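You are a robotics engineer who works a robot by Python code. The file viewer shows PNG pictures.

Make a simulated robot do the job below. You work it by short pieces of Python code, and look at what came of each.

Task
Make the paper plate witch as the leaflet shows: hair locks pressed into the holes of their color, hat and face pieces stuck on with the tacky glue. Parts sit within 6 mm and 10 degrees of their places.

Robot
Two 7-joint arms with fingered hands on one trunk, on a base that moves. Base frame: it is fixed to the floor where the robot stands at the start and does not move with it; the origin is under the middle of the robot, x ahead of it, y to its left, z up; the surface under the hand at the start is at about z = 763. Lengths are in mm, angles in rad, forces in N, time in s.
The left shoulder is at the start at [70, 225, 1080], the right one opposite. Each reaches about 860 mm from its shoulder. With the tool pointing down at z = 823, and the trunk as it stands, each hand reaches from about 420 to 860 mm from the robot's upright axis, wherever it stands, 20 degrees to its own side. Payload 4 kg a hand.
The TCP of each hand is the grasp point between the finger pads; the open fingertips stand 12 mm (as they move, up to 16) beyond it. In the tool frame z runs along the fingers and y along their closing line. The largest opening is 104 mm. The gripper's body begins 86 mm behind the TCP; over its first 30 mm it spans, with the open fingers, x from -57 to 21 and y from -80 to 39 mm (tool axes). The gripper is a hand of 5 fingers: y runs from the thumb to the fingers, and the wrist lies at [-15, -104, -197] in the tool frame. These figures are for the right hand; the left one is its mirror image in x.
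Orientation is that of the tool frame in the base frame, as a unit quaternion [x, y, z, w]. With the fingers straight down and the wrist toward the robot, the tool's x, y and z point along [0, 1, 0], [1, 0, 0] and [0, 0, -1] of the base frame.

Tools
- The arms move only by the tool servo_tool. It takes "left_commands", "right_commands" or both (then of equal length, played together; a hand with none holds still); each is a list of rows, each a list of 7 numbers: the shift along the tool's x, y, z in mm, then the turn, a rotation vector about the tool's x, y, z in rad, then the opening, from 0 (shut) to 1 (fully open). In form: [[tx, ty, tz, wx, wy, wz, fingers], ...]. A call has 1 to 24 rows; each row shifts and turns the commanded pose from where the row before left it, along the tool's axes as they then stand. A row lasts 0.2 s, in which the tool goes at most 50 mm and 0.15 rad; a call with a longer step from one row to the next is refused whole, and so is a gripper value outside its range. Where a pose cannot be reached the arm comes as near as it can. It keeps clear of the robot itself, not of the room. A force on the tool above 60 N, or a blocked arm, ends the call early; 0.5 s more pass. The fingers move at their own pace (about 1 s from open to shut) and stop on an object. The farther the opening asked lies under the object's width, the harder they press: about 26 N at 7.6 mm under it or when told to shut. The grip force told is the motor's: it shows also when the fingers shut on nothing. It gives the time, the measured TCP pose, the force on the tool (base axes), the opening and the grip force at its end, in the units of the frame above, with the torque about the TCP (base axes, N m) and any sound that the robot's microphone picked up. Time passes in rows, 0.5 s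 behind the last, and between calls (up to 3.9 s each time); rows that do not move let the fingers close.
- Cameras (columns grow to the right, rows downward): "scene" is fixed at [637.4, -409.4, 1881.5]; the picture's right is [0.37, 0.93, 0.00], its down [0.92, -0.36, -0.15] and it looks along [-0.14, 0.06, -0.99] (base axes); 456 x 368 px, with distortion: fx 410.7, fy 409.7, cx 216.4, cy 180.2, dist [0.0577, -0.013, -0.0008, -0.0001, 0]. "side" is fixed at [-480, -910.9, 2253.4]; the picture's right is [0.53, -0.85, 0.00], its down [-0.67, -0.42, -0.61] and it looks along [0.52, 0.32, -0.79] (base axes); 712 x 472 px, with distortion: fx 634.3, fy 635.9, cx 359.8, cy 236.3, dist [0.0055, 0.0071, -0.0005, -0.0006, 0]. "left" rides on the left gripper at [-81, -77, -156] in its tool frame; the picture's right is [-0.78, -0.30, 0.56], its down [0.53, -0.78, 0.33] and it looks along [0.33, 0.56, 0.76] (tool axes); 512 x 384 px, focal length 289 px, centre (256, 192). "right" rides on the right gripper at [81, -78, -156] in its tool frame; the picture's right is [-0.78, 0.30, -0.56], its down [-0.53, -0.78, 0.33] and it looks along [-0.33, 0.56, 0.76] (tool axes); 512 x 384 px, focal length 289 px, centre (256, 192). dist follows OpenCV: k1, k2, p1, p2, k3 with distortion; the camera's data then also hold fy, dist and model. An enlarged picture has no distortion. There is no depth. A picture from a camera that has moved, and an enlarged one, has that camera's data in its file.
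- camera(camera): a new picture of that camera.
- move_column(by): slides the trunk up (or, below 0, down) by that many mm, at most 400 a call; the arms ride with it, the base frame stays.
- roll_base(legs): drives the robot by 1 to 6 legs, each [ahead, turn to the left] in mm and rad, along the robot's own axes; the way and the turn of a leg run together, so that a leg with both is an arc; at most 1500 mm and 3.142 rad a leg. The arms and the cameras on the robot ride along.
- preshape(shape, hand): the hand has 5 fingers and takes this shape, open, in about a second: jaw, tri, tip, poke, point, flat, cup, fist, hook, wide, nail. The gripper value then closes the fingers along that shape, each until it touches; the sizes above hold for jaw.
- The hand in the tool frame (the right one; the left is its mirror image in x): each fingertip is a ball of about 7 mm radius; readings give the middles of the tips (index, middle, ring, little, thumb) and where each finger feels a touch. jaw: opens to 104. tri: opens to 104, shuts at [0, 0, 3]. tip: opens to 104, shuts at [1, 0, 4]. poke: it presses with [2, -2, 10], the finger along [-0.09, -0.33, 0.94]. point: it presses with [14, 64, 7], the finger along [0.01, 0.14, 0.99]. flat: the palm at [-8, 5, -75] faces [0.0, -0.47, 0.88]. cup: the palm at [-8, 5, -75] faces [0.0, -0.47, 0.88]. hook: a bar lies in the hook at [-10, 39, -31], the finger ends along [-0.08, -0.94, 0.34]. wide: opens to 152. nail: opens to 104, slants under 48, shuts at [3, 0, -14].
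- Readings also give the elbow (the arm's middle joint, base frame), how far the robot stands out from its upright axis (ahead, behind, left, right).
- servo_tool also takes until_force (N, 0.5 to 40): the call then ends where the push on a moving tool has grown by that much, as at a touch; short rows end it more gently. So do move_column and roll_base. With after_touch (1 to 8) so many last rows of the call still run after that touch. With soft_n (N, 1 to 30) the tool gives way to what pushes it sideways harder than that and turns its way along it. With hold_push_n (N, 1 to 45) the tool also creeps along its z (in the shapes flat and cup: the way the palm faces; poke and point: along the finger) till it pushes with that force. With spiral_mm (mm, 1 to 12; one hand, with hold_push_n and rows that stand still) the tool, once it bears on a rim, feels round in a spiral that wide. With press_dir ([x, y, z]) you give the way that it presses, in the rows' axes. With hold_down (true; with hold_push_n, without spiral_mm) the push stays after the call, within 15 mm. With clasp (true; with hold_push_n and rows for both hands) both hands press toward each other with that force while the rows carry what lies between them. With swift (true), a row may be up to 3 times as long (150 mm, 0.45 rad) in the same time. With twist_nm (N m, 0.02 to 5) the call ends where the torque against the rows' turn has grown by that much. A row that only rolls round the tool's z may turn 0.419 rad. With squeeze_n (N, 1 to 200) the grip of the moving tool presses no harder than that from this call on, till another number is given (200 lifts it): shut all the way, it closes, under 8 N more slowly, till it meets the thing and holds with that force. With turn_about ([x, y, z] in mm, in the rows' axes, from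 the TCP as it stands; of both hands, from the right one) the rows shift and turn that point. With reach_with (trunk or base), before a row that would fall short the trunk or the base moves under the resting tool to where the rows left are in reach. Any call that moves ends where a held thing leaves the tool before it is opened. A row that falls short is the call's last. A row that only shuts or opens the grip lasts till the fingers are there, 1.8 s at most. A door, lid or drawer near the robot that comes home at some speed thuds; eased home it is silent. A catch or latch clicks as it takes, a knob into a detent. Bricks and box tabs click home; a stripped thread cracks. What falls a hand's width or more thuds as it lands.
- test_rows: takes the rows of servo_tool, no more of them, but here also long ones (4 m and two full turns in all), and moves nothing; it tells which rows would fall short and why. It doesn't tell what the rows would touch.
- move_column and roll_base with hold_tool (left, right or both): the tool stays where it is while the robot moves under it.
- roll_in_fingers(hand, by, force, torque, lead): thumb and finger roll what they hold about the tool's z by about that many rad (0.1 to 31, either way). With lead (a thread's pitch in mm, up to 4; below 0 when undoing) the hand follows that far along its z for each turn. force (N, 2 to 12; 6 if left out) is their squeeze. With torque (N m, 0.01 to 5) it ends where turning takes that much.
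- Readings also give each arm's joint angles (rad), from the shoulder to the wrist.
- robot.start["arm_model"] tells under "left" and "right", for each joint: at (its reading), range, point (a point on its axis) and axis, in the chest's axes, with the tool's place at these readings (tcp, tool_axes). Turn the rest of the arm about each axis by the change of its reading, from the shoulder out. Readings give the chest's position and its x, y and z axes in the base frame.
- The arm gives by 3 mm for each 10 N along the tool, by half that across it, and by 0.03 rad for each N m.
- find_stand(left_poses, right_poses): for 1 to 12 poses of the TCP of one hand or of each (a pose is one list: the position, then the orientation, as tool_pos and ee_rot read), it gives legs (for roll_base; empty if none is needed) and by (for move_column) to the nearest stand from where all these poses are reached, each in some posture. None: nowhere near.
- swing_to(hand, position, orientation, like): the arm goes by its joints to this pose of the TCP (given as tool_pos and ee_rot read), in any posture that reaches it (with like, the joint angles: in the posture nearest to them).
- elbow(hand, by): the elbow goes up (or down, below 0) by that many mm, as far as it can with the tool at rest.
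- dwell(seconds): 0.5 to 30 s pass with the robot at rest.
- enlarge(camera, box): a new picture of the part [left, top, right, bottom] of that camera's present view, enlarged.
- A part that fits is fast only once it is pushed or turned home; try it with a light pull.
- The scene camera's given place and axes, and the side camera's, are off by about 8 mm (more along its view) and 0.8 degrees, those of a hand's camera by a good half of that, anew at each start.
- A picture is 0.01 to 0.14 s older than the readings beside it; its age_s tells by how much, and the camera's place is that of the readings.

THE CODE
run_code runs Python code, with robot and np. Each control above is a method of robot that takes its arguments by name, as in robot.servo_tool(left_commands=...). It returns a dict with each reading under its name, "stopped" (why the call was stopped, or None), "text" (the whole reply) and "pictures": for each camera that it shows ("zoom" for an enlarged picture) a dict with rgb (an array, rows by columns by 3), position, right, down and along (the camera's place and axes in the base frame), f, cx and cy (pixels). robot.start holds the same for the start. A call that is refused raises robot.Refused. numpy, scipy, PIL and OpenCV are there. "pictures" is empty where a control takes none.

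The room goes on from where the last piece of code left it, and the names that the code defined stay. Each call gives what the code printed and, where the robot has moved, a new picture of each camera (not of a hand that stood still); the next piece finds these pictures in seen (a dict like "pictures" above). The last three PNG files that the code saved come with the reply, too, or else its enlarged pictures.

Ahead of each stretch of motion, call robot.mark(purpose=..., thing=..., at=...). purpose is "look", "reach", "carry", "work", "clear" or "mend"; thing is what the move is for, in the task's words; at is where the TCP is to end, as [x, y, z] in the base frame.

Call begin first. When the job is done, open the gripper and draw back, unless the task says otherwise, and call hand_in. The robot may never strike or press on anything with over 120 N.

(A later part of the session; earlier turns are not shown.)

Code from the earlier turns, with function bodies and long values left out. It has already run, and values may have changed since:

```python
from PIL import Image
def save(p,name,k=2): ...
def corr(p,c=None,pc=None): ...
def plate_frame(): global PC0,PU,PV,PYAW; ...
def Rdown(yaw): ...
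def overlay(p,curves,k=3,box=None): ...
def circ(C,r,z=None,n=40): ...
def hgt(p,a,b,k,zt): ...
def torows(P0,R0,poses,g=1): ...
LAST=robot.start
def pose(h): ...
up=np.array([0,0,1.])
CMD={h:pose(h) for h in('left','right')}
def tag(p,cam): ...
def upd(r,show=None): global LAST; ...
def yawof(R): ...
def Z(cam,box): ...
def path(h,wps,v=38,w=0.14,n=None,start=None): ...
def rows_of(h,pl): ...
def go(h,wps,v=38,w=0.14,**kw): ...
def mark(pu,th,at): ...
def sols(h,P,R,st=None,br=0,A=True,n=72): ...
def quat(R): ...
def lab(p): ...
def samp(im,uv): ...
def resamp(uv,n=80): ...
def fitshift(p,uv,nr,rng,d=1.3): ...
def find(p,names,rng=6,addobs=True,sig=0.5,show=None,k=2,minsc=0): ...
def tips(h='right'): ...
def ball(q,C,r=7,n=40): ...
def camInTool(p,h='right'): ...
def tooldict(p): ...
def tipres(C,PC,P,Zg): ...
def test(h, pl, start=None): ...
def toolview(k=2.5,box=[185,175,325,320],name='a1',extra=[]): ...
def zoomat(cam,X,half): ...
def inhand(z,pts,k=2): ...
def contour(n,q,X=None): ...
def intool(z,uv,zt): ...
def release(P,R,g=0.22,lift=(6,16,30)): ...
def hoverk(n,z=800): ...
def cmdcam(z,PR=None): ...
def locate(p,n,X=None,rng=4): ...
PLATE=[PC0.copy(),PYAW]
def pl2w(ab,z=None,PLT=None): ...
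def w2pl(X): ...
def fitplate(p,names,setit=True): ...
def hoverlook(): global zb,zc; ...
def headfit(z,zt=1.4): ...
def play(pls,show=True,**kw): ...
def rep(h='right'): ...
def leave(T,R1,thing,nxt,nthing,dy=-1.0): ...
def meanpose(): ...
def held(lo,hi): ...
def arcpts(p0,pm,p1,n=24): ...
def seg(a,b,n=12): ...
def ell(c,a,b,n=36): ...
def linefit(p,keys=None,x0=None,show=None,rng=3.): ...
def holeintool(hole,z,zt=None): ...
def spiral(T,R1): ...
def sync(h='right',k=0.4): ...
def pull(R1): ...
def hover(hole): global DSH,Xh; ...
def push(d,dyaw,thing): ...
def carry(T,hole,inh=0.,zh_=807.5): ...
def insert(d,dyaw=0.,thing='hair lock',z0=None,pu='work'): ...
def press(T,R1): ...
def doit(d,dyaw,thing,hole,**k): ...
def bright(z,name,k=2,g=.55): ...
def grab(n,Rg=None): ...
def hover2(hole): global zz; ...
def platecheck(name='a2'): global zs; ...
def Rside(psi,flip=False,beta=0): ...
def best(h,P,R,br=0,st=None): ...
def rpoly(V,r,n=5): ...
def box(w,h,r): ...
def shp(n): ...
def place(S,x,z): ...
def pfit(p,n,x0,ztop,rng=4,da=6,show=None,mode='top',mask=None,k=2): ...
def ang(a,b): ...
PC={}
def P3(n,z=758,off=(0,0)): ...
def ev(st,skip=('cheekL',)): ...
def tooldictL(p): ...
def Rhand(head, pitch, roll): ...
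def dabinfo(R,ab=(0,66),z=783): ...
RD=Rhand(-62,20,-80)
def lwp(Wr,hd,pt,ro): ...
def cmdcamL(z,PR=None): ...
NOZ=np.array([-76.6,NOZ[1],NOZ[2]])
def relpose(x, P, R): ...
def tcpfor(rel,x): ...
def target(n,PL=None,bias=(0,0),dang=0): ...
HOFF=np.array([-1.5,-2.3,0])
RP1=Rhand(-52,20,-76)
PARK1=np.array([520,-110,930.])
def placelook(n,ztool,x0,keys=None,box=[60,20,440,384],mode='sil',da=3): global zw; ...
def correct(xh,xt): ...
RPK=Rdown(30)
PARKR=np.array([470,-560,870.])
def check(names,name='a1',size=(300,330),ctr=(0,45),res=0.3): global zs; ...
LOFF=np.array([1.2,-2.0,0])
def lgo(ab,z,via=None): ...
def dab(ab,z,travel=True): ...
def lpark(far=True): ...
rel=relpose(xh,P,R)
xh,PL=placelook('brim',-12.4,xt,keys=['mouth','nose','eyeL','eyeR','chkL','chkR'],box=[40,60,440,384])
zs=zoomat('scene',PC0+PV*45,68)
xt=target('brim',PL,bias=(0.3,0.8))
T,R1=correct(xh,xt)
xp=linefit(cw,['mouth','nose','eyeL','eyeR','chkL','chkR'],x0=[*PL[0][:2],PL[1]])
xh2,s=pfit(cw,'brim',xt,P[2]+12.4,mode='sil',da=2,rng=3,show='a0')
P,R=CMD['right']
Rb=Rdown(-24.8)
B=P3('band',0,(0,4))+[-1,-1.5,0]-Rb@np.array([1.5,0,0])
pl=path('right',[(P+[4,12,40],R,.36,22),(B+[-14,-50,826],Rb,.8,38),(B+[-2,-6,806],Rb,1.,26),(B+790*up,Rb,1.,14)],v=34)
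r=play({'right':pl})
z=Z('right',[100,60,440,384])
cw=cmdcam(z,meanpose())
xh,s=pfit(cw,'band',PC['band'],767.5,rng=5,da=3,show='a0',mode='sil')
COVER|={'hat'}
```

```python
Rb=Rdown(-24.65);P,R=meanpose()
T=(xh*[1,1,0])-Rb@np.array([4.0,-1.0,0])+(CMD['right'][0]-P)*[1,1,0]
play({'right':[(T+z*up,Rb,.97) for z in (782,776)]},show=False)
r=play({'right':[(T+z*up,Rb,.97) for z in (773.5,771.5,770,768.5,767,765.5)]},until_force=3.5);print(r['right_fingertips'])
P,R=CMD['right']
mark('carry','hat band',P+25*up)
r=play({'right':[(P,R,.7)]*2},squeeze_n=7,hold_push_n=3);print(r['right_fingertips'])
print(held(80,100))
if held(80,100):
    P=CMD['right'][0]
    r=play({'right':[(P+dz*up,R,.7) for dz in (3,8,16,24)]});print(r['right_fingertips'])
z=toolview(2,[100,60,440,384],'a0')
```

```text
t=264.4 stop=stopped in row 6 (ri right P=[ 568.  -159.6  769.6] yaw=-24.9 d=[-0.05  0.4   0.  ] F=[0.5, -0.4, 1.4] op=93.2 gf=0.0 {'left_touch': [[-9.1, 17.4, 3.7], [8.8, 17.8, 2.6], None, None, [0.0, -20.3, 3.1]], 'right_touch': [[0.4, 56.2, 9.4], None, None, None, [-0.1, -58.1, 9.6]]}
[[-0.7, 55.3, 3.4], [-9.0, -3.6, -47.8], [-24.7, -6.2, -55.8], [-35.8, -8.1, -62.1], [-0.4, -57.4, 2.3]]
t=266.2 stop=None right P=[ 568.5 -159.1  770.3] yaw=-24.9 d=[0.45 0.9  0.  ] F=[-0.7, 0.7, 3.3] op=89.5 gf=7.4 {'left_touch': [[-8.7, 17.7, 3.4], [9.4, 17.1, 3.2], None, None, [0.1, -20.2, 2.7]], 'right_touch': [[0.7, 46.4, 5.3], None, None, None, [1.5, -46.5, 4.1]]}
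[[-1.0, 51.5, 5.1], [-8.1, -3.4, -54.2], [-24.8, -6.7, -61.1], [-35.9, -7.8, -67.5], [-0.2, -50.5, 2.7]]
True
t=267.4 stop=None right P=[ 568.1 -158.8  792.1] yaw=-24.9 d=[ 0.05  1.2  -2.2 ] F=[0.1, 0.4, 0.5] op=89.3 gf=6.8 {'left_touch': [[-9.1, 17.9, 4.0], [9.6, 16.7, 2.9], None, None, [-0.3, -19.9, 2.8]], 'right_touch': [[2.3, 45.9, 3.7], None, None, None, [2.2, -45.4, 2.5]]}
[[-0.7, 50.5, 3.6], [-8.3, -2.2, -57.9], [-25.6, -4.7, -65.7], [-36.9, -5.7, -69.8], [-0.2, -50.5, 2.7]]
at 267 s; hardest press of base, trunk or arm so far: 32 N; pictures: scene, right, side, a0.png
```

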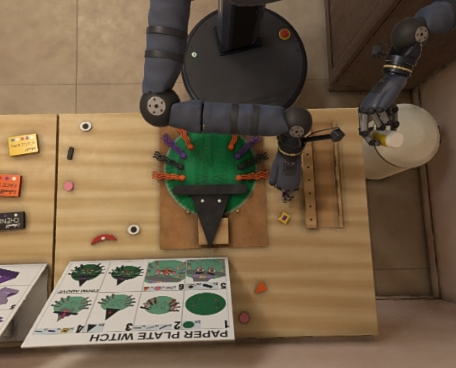

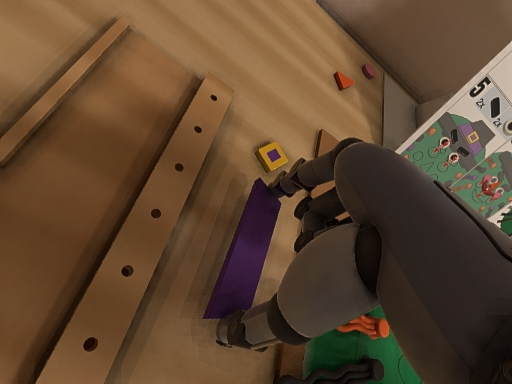

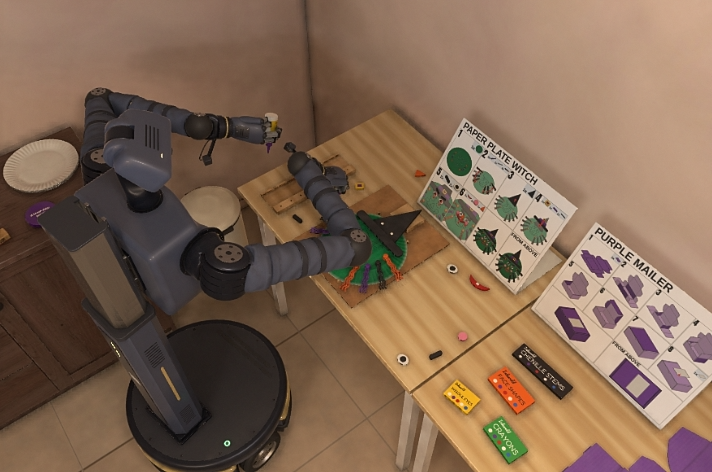

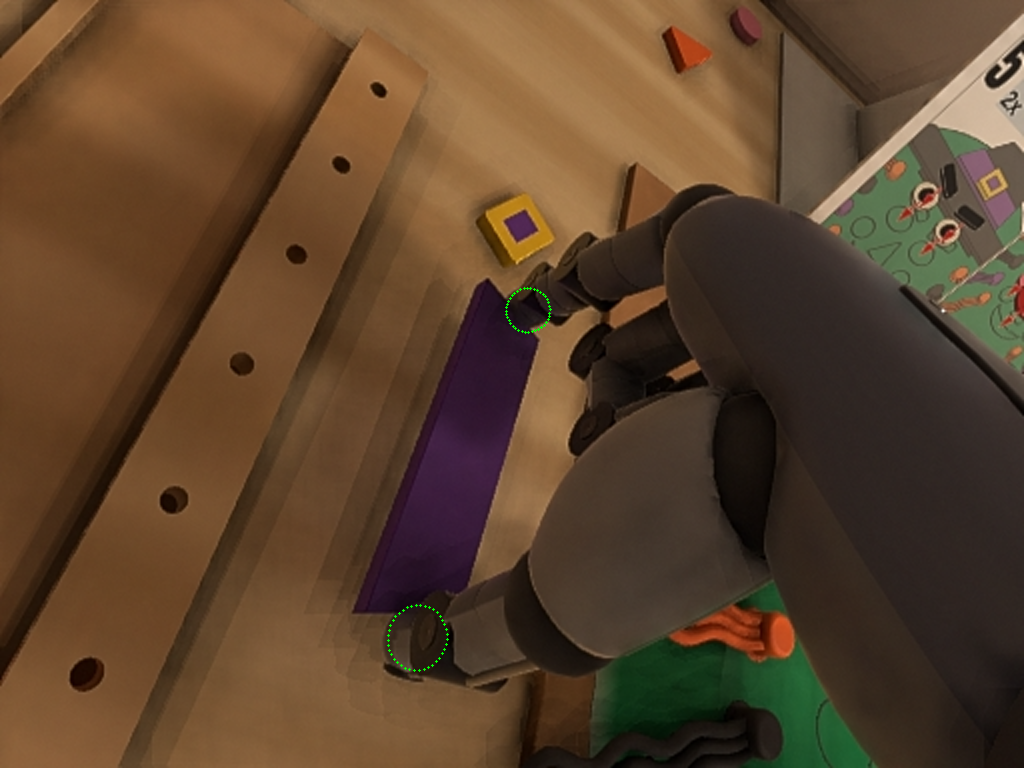

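```python
sync('right',.3)
P,R=meanpose();cw=cmdcam(z,(P,R))
xh,s=pfit(cw,'band',[*(P+R@[4,0,0])[:2],-114.7],P[2]-3.,rng=3,da=3,mode='sil');rel=relpose(xh,P,R);print(xh,s,rel)
xt=target('band',bias=(0.7,.3))+[*HOFF[:2],0];T,R1=tcpfor(rel,xt);print(T,yawof(R1))
mark('carry','hat band',T+799*up)
P=CMD['right'][0]
pl=path('right',[(P+[-2,-8,26],Rdown(-16),.7,20),(T+[8,40,830],Rdown(52),.7,30),(T+[1,6,822],R1,.7,20),(T+811*up,R1,.7,12)],v=30,w=.13);t=test('right',pl);print(t[:300],len(pl))
print(best('right',T+800*up,R1))
assert t.startswith('every')
play({'right':pl})
print(held(80,100),LAST['right_elbow'])
xh,PL=placelook('band',3.,xt,keys=['mouth','nose','eyeL','eyeR','chkL','chkR'],box=[0,0,512,384])
print(xh,target('band',PL),relpose(xh,*meanpose()))
zs=zoomat('scene',PC0+PV*45,68);save(zs,'a1',2)
```

```text
[ 569.35 -155.29 -113.71] 7.76855993270874 (array([ 4.1 , -0.49,  0.  ]), np.float64(-88.9787747621611))
[ 540.92 -370.13    0.  ] 66.65994206351907
every row is in reach 14
39 [ 1.27  0.93 -1.35  1.31  1.97 -1.16 -1.09] elbow [ 275.54 -477.05 1021.32] m 0.85
t=270.8 stop=None right P=[ 541.2 -369.5  809.9] yaw=66.6 d=[ 0.28  0.63 -1.1 ] F=[0.4, -0.4, -0.5] op=92.8 gf=7.3 {'left_touch': [[-9.1, 17.9, 4.5], [9.3, 17.6, 3.7], None, None, [-0.2, -19.5, 3.2]], 'right_touch': [[2.4, 46.4, 5.6], None, None, None, [0.2, -44.8, 3.2]]}
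True [206.3, -511.5, 1014.0]
linefit [ 456.4  -335.91  -22.35] score 38.4
piece score 7.5 plate offset [-0.63 -3.43 -0.03]
[ 535.94 -368.82  -21.16] [ 537.79 -369.37  -22.35] (array([ 5.1 , -1.12,  0.  ]), np.float64(-87.81606946490591))
at 271 s; hardest press of base, trunk or arm so far: 32 N; pictures: scene, right, side, a0.png, a1.png
```

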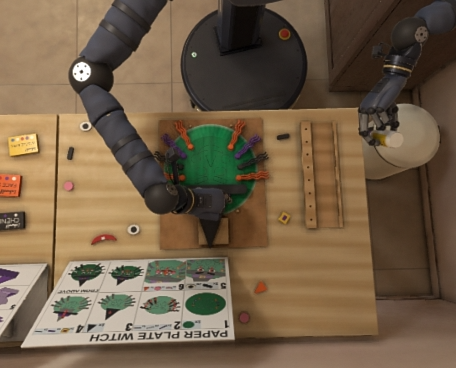

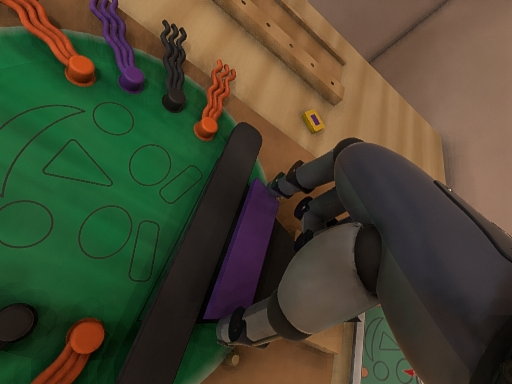

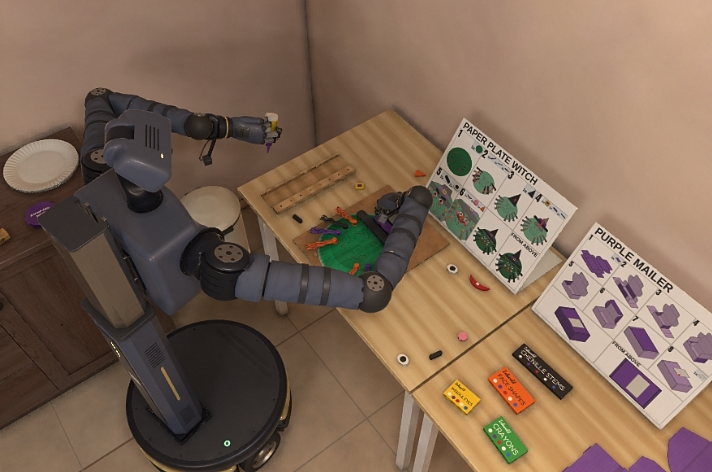

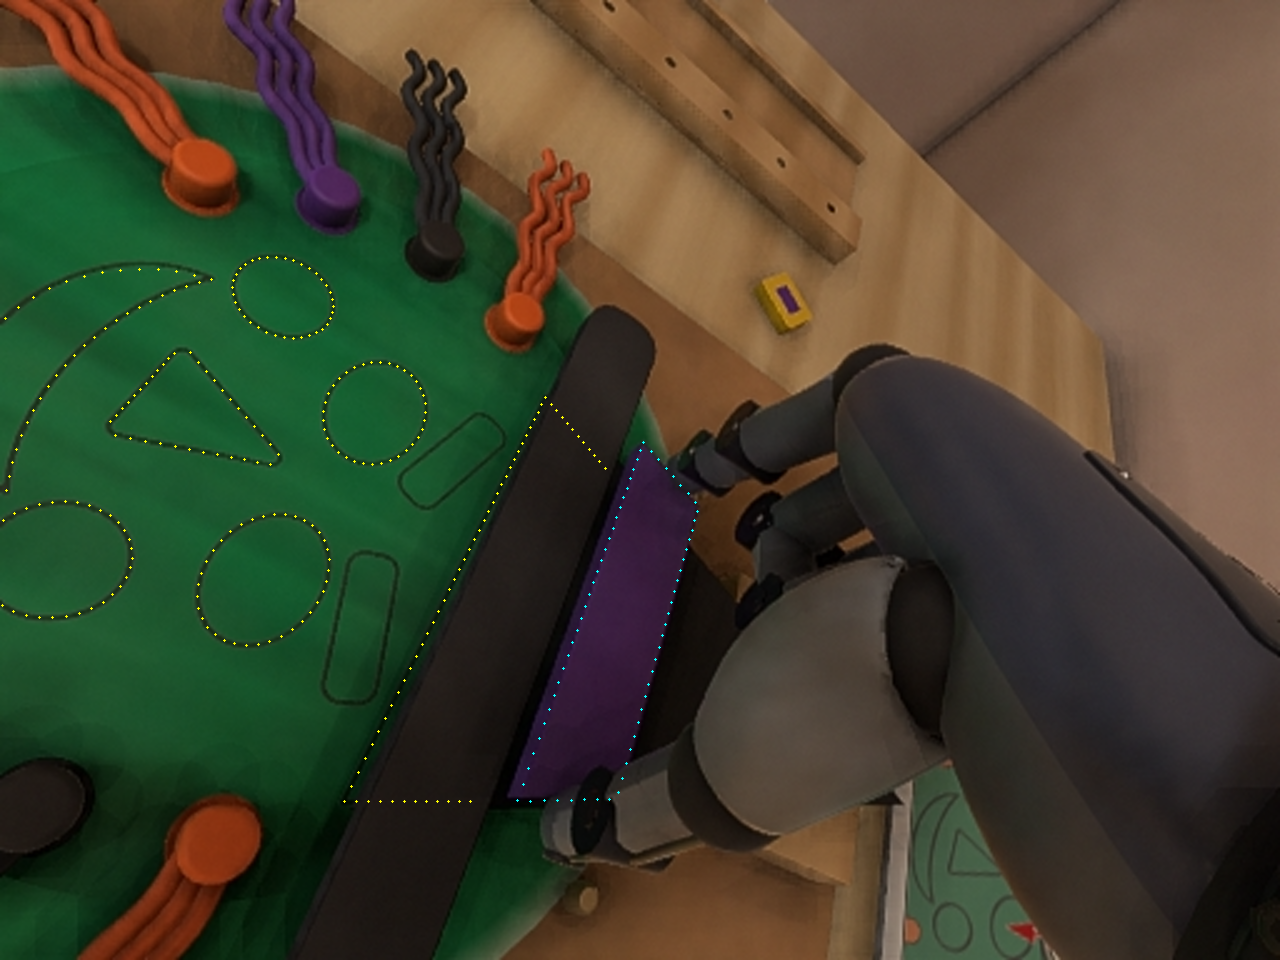

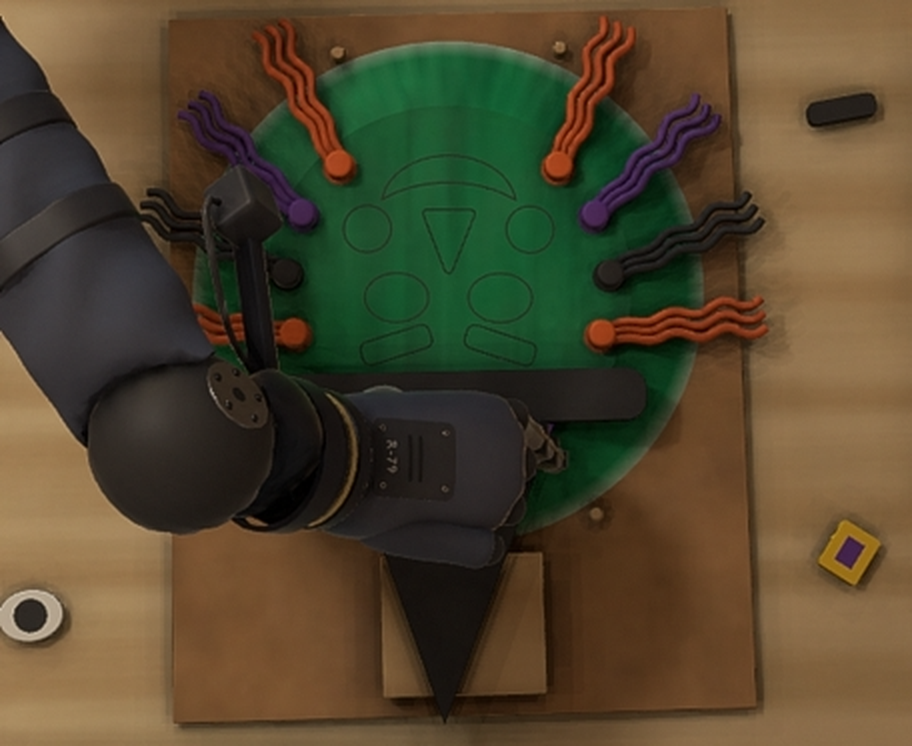

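```python
xt=target('band',PL,bias=(0.3,0.4));T,R1=correct(xh,xt);print(T,yawof(R1))
play({'right':[(T+z*up,R1,.7) for z in (808,804.5)]},show=False)
r=play({'right':[(T+z*up,R1,.7) for z in (802,800.5,799,797.5,796,794.5)]},until_force=2.5)
print(r['right_fingertips'])
xh,PL=placelook('band',3.,xt,keys=['mouth','nose','eyeL','eyeR','chkL','chkR'],box=[0,0,512,384])
print(xh,target('band',PL),relpose(xh,*meanpose()))
z=Z('right',[150,150,350,384]);save(bright(z['rgb']) if False else z,'a1',2)
```

```text
[ 543.01 -371.22    0.  ] 65.4668436690711
t=272.8 stop=stopped in row 4 (ri right P=[ 543.8 -371.   800.5] yaw=65.4 d=[0.79 0.22 0.  ] F=[0.5, 0.8, 1.3] op=91.5 gf=7.3 {'left_touch': [[-8.9, 17.6, 3.5], [9.0, 17.4, 3.3], None, None, [0.7, -20.0, 4.4]], 'right_touch': [[1.3, 46.8, 4.4], None, None, None, [3.0, -45.4, 2.5]]}
[[0.2, 50.9, 4.7], [-8.3, -2.2, -57.9], [-25.8, -4.3, -65.4], [-36.9, -5.7, -69.8], [0.8, -49.3, 2.3]]
linefit [ 455.24 -336.1   -22.56] score 36.8
piece score 6.8 plate offset [-1.8  -3.63 -0.24]
[ 538.09 -368.79  -23.33] [ 536.51 -369.86  -22.56] (array([ 5.8, -0.1,  0. ]), np.float64(-88.79325628579892))
at 273 s; hardest press of base, trunk or arm so far: 32 N; pictures: scene, right, side, a0.png, a1.png
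```

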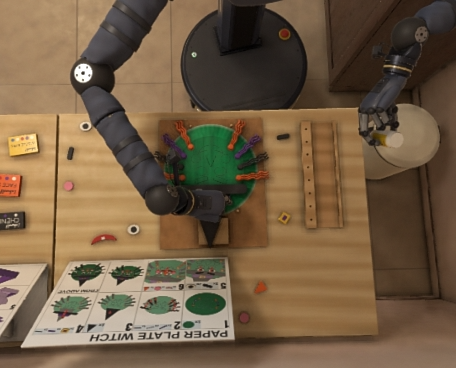

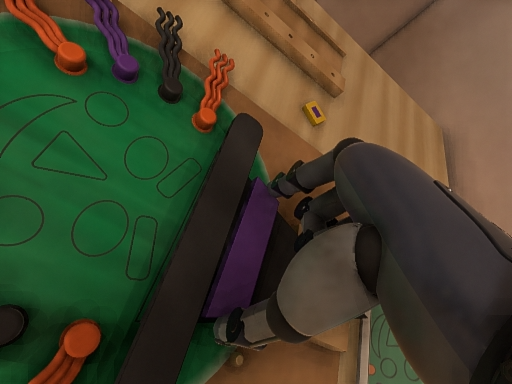

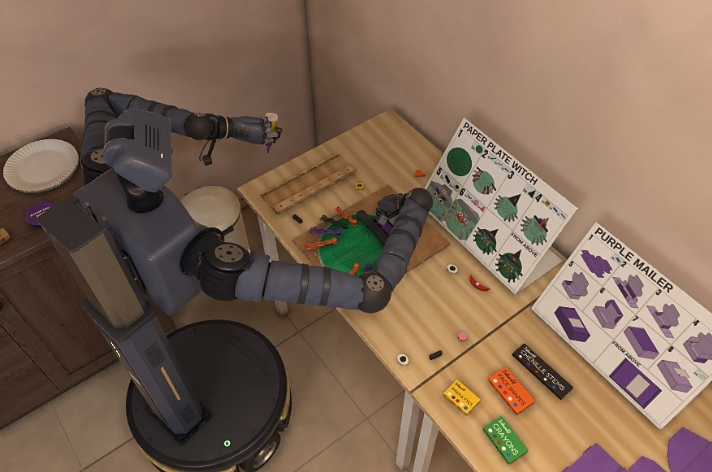

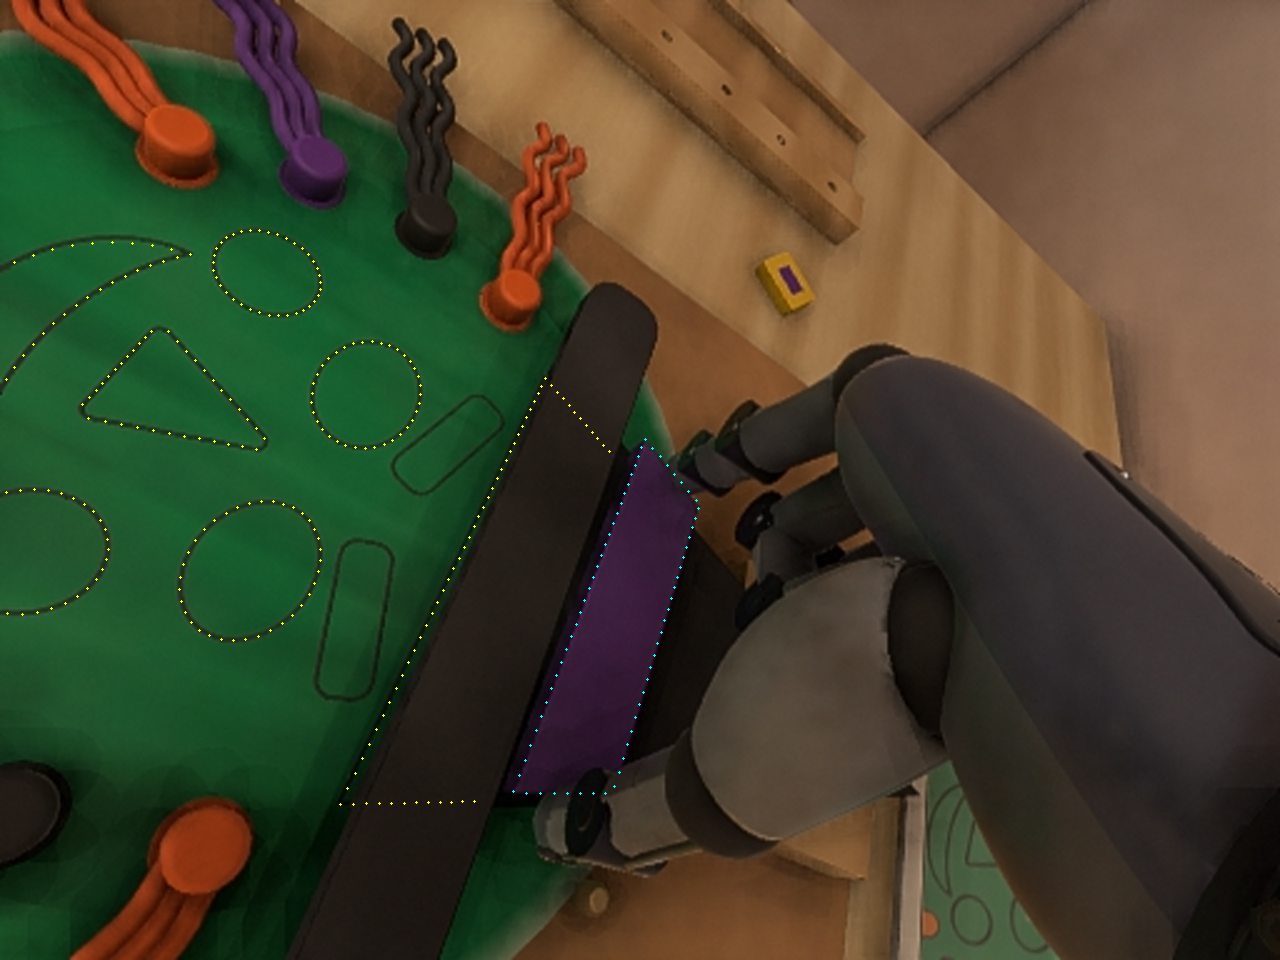

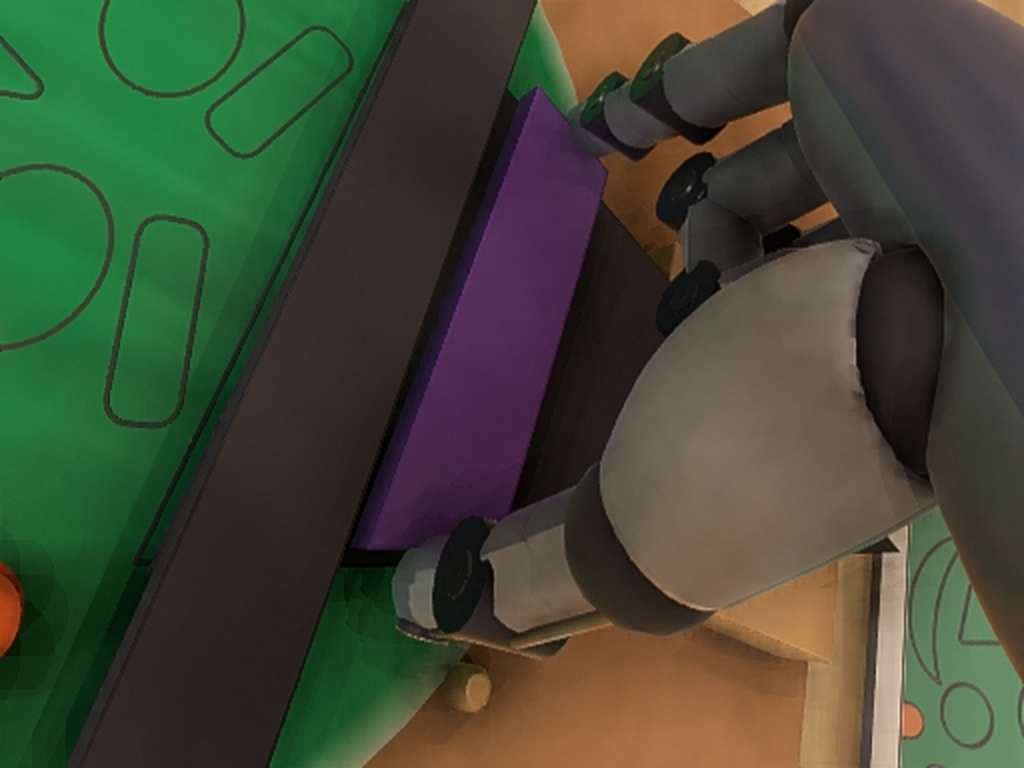

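```python
P,R=CMD['right']
mark('clear','hat band',P+25*up)
play({'right':[(P,R,.9),(P,R,.96),(P+2*up,R,.97),(P+10*up,R,.97)]},show=False)
Rb=Rdown(PC['buckle'][2]);B=P3('buckle',0)+[-.7,-1.5,0]-Rb@np.array([2.4,-.6,0])
mark('reach','buckle',B+754*up)
pl=path('right',[(P+[4,8,32],R,.95,20),(B+[-35,-55,818],Rdown(44),.4,34),(B+[-4,-6,792],Rb,.315,24),(B+774*up,Rb,.315,14)],v=34);t=test('right',pl);print(t[:300]);assert t.startswith('every')
r=play({'right':pl});print(r['right_fingertips'])
z=Z('right',[185,175,325,300]);cw=cmdcam(z,meanpose())
xh,s=pfit(cw,'buckle',PC['buckle'],767.5,rng=5,da=6,show='a0',mode='sil');print(xh,s,xh-PC['buckle']);print(relpose(xh,*meanpose()))
check(['brim','band'])
```

```text
every row is in reach
t=282.4 stop=None right P=[ 658.9 -200.5  773. ] yaw=35.5 d=[ 0.71 -0.8  -1.  ] F=[-0.4, 0.1, -0.2] op=32.9 gf=0.1 {'left_touch': [[-9.1, 18.0, 3.4], [8.3, 18.5, 3.1], None, None, [-0.1, -20.1, 3.1]]}
[[1.9, 23.1, -13.8], [-8.9, -4.0, -47.9], [-25.3, -6.8, -56.1], [-37.1, -8.0, -62.4], [1.5, -24.3, -15.5]]
[ 655.65 -199.48   35.05] 4.960186958312988 [-1.36 -2.89 -0.33]
(array([ 2.18, -2.  ,  0.  ]), np.float64(-0.32843536786096905))
linefit [ 456.37 -333.07  -22.73] score 1.6
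brim off [4.74 2.85] angle -1.7 score 5.6
band off [-0.82  0.11] angle -1.7 score 10.3
at 282 s; hardest press of base, trunk or arm so far: 32 N; pictures: scene, right, side, a0.png, a1.png
```

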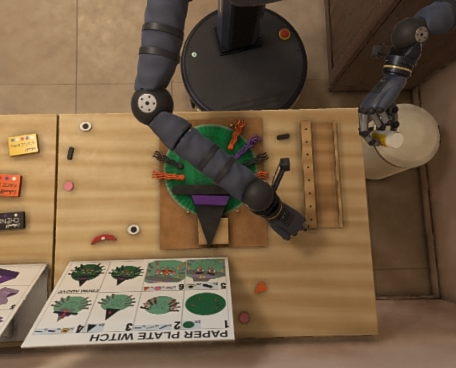

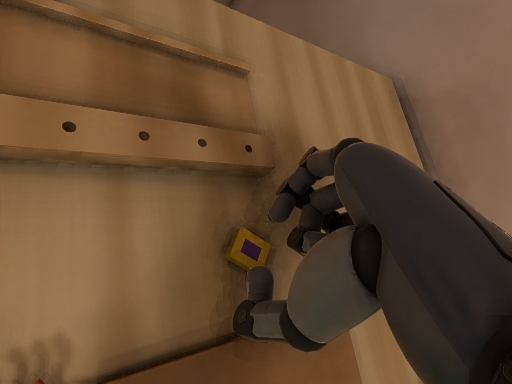

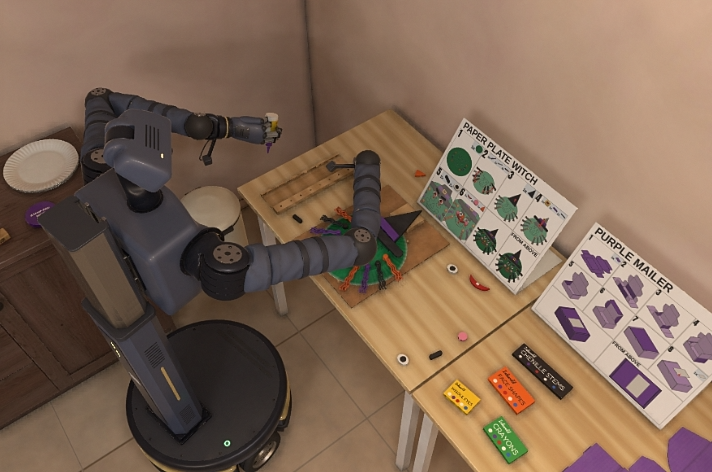

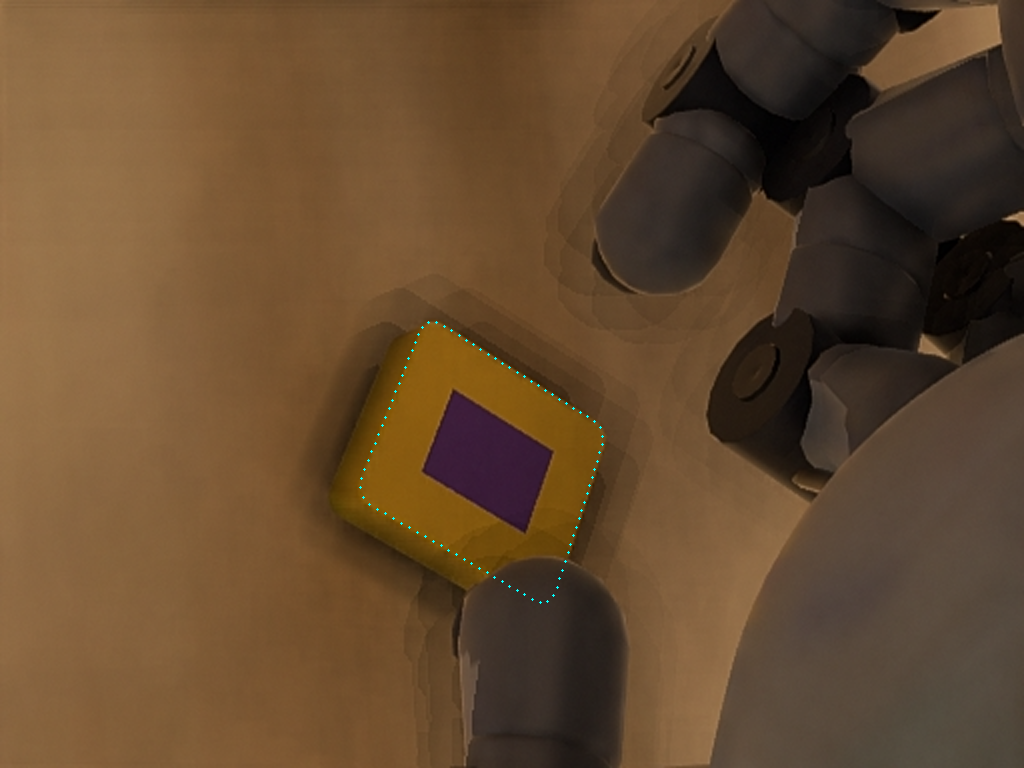

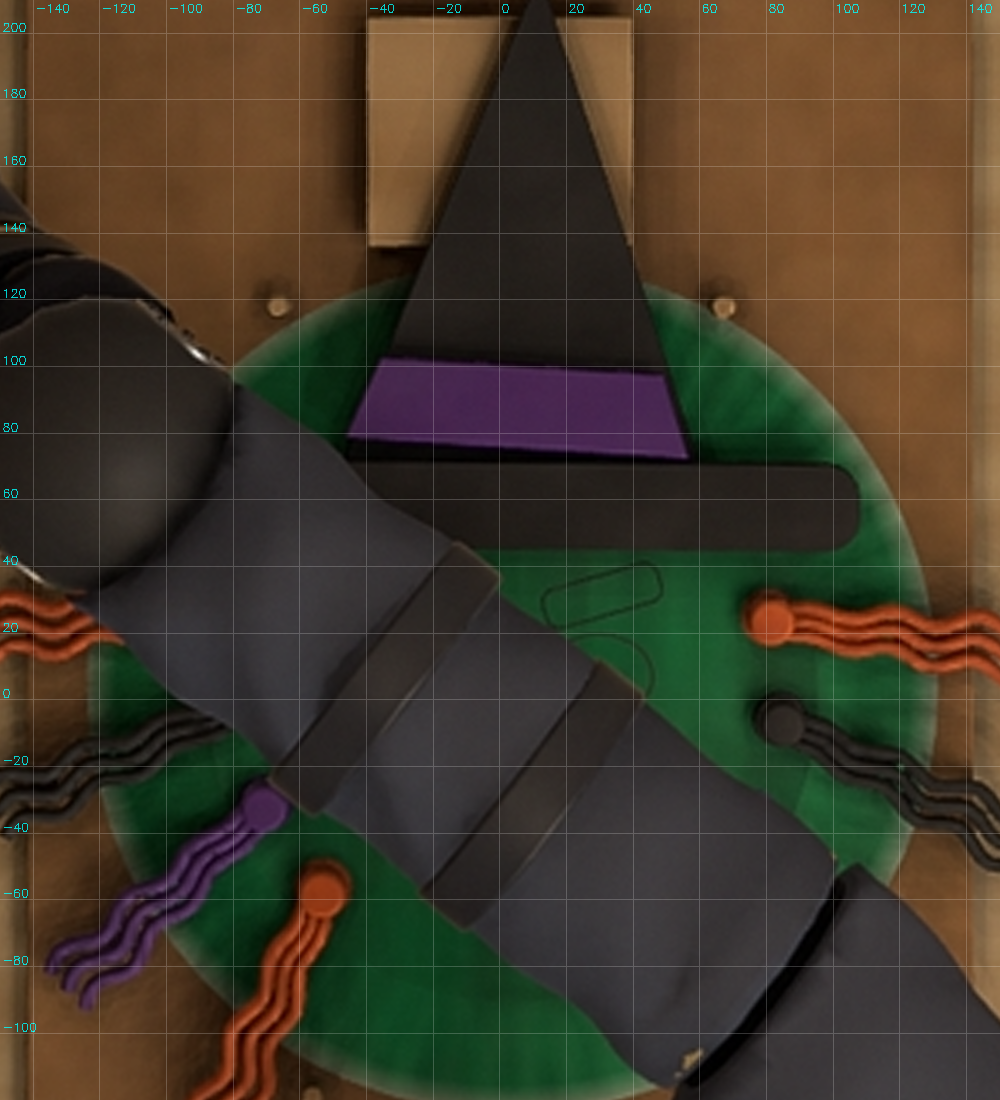

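```python
def pickup(n,xh,yaw,g0,g1,lo,hi,off=(2.4,-.6),z0=753.5,sq=5,name=None,lift=(4,10,18,26)):
    R=Rdown(yaw);P,_=meanpose();T=xh*[1,1,0]-R@np.array([*off,0])+(CMD['right'][0]-P)*[1,1,0]
    play({'right':[(T+(z0+dz)*up,R,g0) for dz in (12,6.5)]},show=False)
    r=play({'right':[(T+(z0+dz)*up,R,g0) for dz in (3.5,1.5,0,-1.5,-3,-4.5,-6)]},until_force=3);print(r['right_fingertips'])
    P,R=CMD['right'];mark('carry',name or n,P+25*up)
    r=play({'right':[(P,R,g1)]*2},squeeze_n=sq,hold_push_n=3);print(r['right_fingertips'])
    global ZPICK;ZPICK=pose('right')[0][2]
    ok=held(lo,hi)
    if ok:
        P=CMD['right'][0];r=play({'right':[(P+dz*up,R,g1) for dz in lift]});print(r['right_fingertips']);sync('right',.3)
    print('held',ok,held(lo,hi));return ok and held(lo,hi)
pickup('buckle',xh,35.1,.315,0.,15,28)
z=Z('right',[185,175,325,320]);P,R=meanpose();cw=cmdcam(z,(P,R))
xh,s=pfit(cw,'buckle',[*(P+R@[2.4,-.6,0])[:2],35.1],P[2]+12.4,rng=3,da=6,mode='sil',show='a0');rel=relpose(xh,P,R);print(xh,s,rel)
```

```text
t=284.9 stop=stopped in row 6 (ri right P=[ 659.  -200.6  752.4] yaw=35.0 d=[1.83 0.09 0.  ] F=[-0.2, -0.7, 1.4] op=32.2 gf=0.1 {'left_touch': [[-8.5, 17.6, 4.6], [9.0, 18.2, 2.7], None, None, [-0.2, -20.5, 3.5]], 'right_touch': [[6.0, 18.7, -7.4], None, None, None, None]}
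[[2.1, 23.6, -13.7], [-9.7, -4.4, -46.5], [-25.3, -6.8, -56.1], [-36.3, -7.7, -61.8], [1.5, -24.3, -15.5]]
t=286.7 stop=None right P=[ 657.9 -201.1  752.4] yaw=35.1 d=[ 0.73 -0.41  0.  ] F=[-0.9, -0.7, 3.8] op=17.6 gf=5.2 {'left_touch': [[-9.1, 17.8, 4.3], [9.5, 17.8, 2.3], None, None, [-0.2, -19.9, 3.4]], 'right_touch': [[2.2, 11.2, -10.7], None, None, None, [0.8, -12.2, -12.7]]}
[[3.1, 14.7, -14.1], [-8.6, -2.8, -55.3], [-25.4, -6.5, -61.8], [-35.8, -7.2, -68.6], [3.6, -18.1, -14.8]]
t=287.8 stop=None right P=[ 658.1 -201.2  777.8] yaw=35.1 d=[ 0.93 -0.51 -0.6 ] F=[0.4, -0.9, -0.6] op=16.9 gf=5.1 {'left_touch': [[-9.5, 17.3, 4.4], [8.7, 18.0, 3.2], None, None, [0.0, -19.2, 3.0]], 'right_touch': [[0.6, 9.7, -10.3], None, None, None, [3.3, -12.1, -13.1]]}
[[3.2, 15.3, -13.3], [-8.8, -2.6, -57.0], [-25.2, -6.8, -63.5], [-36.4, -5.3, -70.3], [2.2, -17.4, -14.7]]
held True True
[ 656.46 -201.12   35.32] 4.747135162353516 (array([ 0.67, -1.13,  0.  ]), np.float64(0.23006576704453607))
at 288 s; hardest press of base, trunk or arm so far: 32 N; pictures: scene, right, side, a0.png
```

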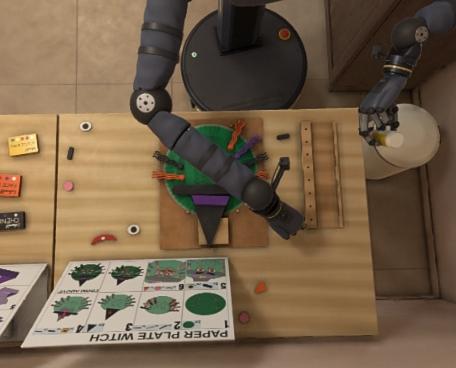

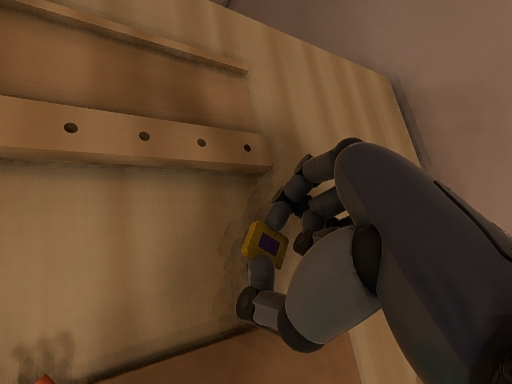

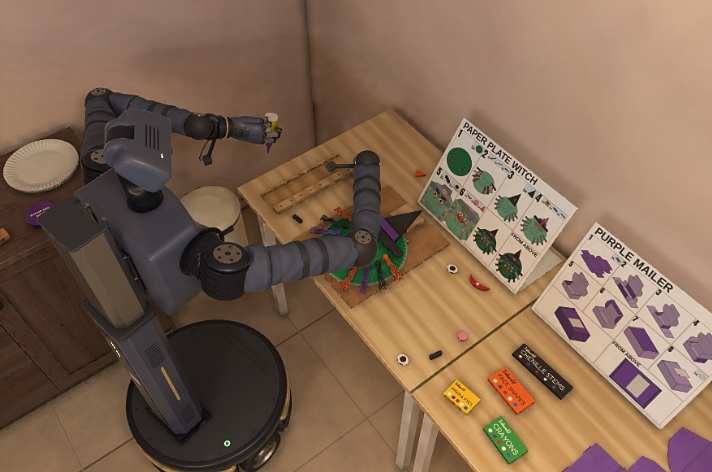

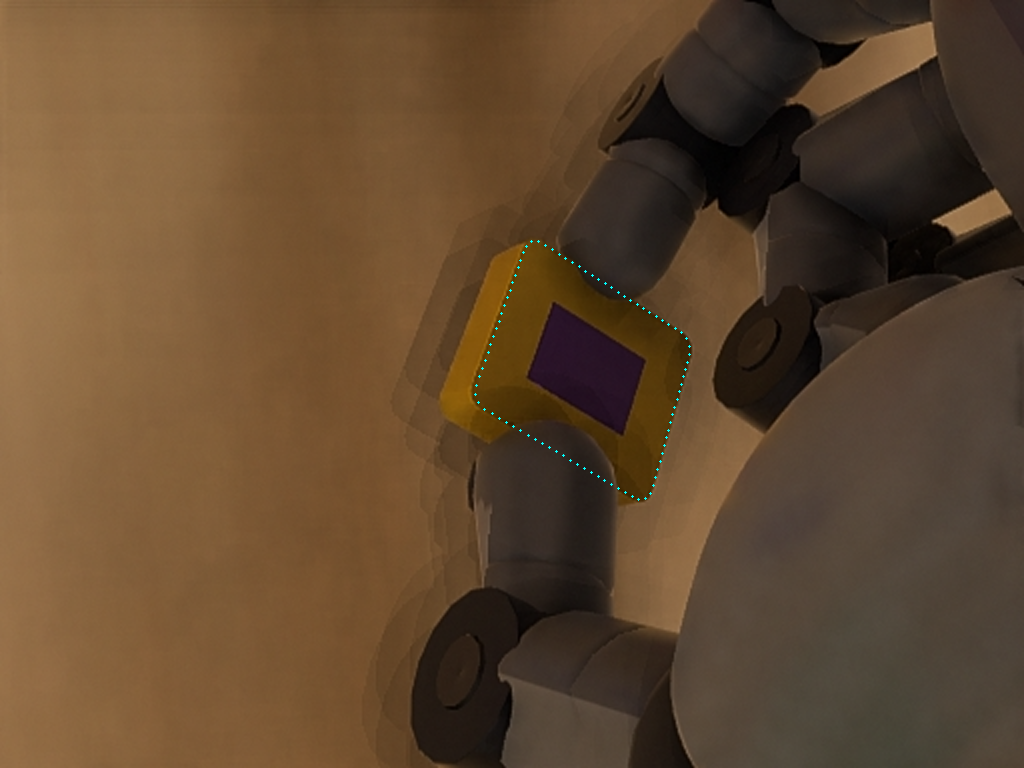

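```python
print(PARKR,yawof(RPK),LOFF,NOZ)
P,R=CMD['right'];Rp=Rdown(-15)
plr=path('right',[(P+[-12,-22,40],Rdown(32),0.,24),(np.array([540,-400,858.]),Rdown(2),0.,42),(PARKR,Rp,0.,40)],v=40);print(test('right',plr)[:200],len(plr))
PLATE[:]=[np.array([456.4,-333.1,783.4]),-22.6]
pll=lgo((-0.5,88),795.6,via=[(PARK1,RP1,0.)]);print(len(pll))
pll2=[(*CMD['left'],0.)]*2+pll
for i in range(0,max(len(plr),len(pll2)),2):
    a=plr[min(i,len(plr)-1)][0];b=pll2[min(i,len(pll2)-1)][0];print(i,a,b,round(np.linalg.norm(a-b)))
```

```text
[ 470. -560.  870.] 29.999999999999996 [ 1.2 -2.   0. ] [-76.6    1.89   3.93]
every row is in reach 12
Traceback (most recent call last):
  File "code106", line 5, in <module>
    pll=lgo((-0.5,88),795.6,via=[(PARK1,RP1,0.)]);print(len(pll))
  File "code90", line 6, in lgo
    pl=path('left',wps,v=40);t=test('left',pl);assert t.startswith('every row'),t
                                                      ~~~~~~~~~~~~^^^^^^^^^^^^^
AssertionError: left hand would fall short: row 8, 9, 10, 11, 12, 13 (row 8: the arm would meet the other arm; short by 6.0 mm and 0.0 rad; the last pose is in reach with the trunk moved by 50.0 mm; with reach_with the robot looks for a place from which the rows are in reach)
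at 288 s; hardest press of base, trunk or arm so far: 32 N; pictures: scene, side
```

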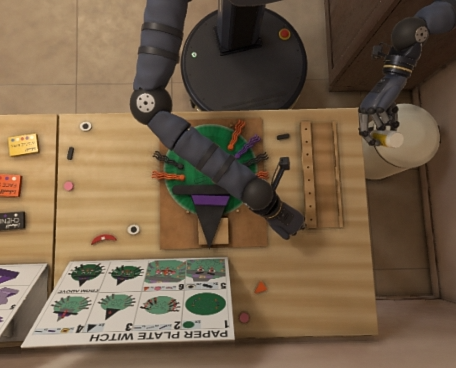

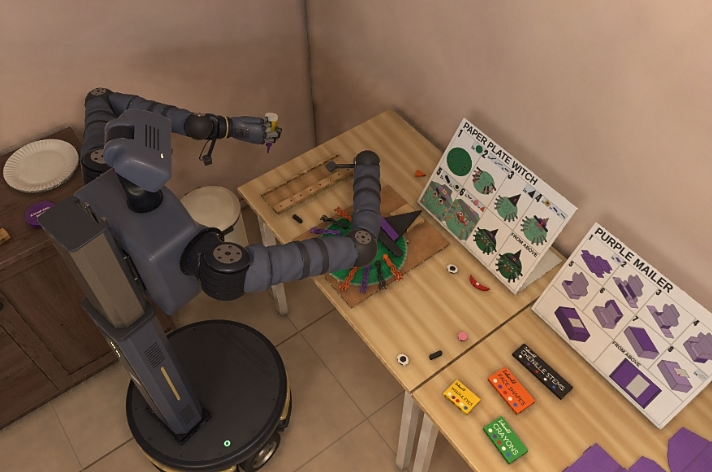

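```python
def test2(pls):
    N=max(len(p) for p in pls.values());q={h:p+[p[-1]]*(N-len(p)) for h,p in pls.items()}
    idx=sorted(set(np.linspace(0,N-1,min(24,N)).round().astype(int)))
    t=robot.test_rows(**{h+'_commands':rows_of(h,[p[i] for i in idx]) for h,p in q.items()})['text']
    return '\n'.join(l for l in t.split('\n') if 'fingertips at' not in l)
def lpath(ab,z,via=None):
    DP=pl2w(ab,z)+LOFF-RD@NOZ
    return path('left',(via or [])+[(DP+[0,25,38],RD,0.),(DP+10*up,RD,0.,14)],v=40)
def DPof(ab,z): return pl2w(ab,z)+LOFF-RD@NOZ
Rp=Rdown(5)
plr=path('right',[(P+[-12,-22,40],Rdown(33),0.,24),(np.array([540,-400,858.]),Rdown(15),0.,42),(PARKR,Rp,0.,40)],v=40)
pll=[(*CMD['left'],0.)]*3+lpath((-0.5,88),795.6,via=[(PARK1,RP1,0.)])
ext=[(DPof(ab,783.4)+dz*up,RD,0.) for ab in ((-26,6),(26,6)) for dz in (20,-5)]
print(test2({'right':plr,'left':pll+ext})[:400])
for i in range(0,max(len(plr),len(pll)),2):
    a=plr[min(i,len(plr)-1)][0];b=pll[min(i,len(pll)-1)][0];print(i,a,b,round(np.linalg.norm(a-b)))
```

```text
every row is in reach
0 [ 653.39 -208.58  800.25] [570.  60. 950.] 319
2 [ 634.07 -241.92  828.15] [570.  60. 950.] 332
4 [ 592.06 -309.37  845.21] [538.67 -12.56 941.06] 316
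6 [ 546.76 -386.99  856.5 ] [521.27 -85.94 932.61] 312
8 [ 513.13 -455.79  863.92] [ 524.42 -165.71  925.26] 297
10 [ 483.39 -525.05  869.03] [ 540.82 -256.09  919.24] 280
12 [ 470. -560.  870.] [ 556.71 -330.96  912.07] 248
14 [ 470. -560.  870.] [ 560.28 -367.2   900.18] 215
16 [ 470. -560.  870.] [ 560.28 -381.89  878.09] 200
at 288 s; hardest press of base, trunk or arm so far: 32 N; pictures: scene, side
```

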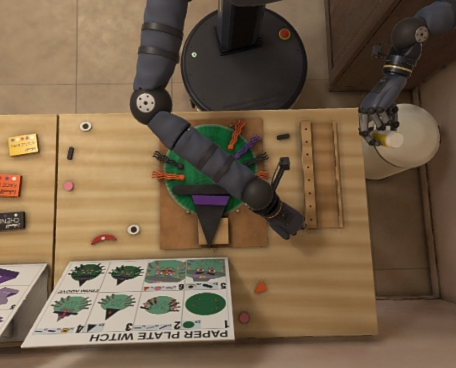

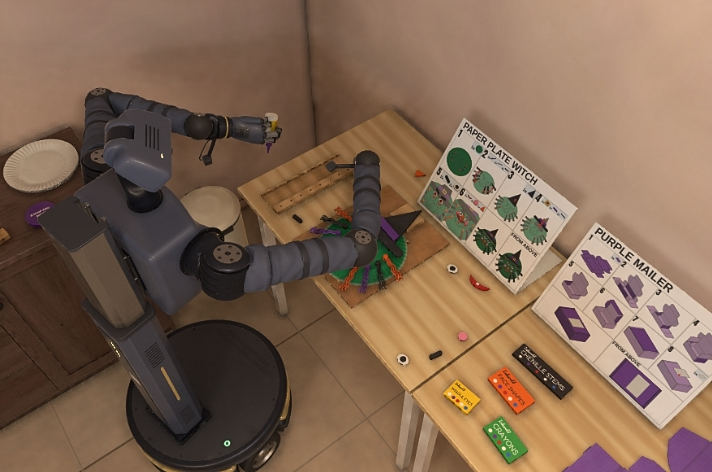

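```python
mark('carry','tacky glue',DPof((-0.5,88),795.6))
r=play({'right':plr,'left':pll});print(held(15,28),r['left_elbow'],r['right_elbow'])
sync('right',.4)
zs=zoomat('scene',PC0+PV*45,68);save(zs,'a1',2)
z=Z('left',[156,100,456,325]);q=corr(z);Pl,Rl=pose('left')
Image.fromarray(overlay(z,[(Pl+Rl@NOZ,(0,255,0)),(place(resamp(shp('band'),70)[0],target('band'),795.6),(0,255,255))],2)).save('a0.png')
```

```text
t=291.7 stop=None right P=[ 467.9 -559.8  871. ] yaw=5.1 d=[-2.1  0.2  1. ] F=[-0.7, -0.1, 0.2] op=17.4 gf=4.8 {'left_touch': [[-9.8, 17.7, 4.0], [8.6, 17.9, 3.7], None, None, [-0.2, -20.2, 3.4]], 'right_touch': [[0.2, 9.5, -10.0], None, None, None, [2.3, -11.8, -12.5]]}
t=291.7 stop=None left P=[ 559.9 -384.2  875.3] yaw=-114.1 d=[-0.38 -2.31 -2.79] F=[0.0, 0.5, -0.7] op=32.0 gf=12.0 {'left_touch': [[-9.8, 17.7, 4.0], [8.6, 17.9, 3.7], None, None, [-0.2, -20.2, 3.4]], 'right_touch': [[0.2, 9.5, -10.0], None, None, None, [2.3, -11.8, -12.5]]}
True [408.4, 86.4, 995.5] [57.6, -563.1, 1067.2]
at 292 s; hardest press of base, trunk or arm so far: 32 N; pictures: scene, right, left, side, a1.png, a0.png
```

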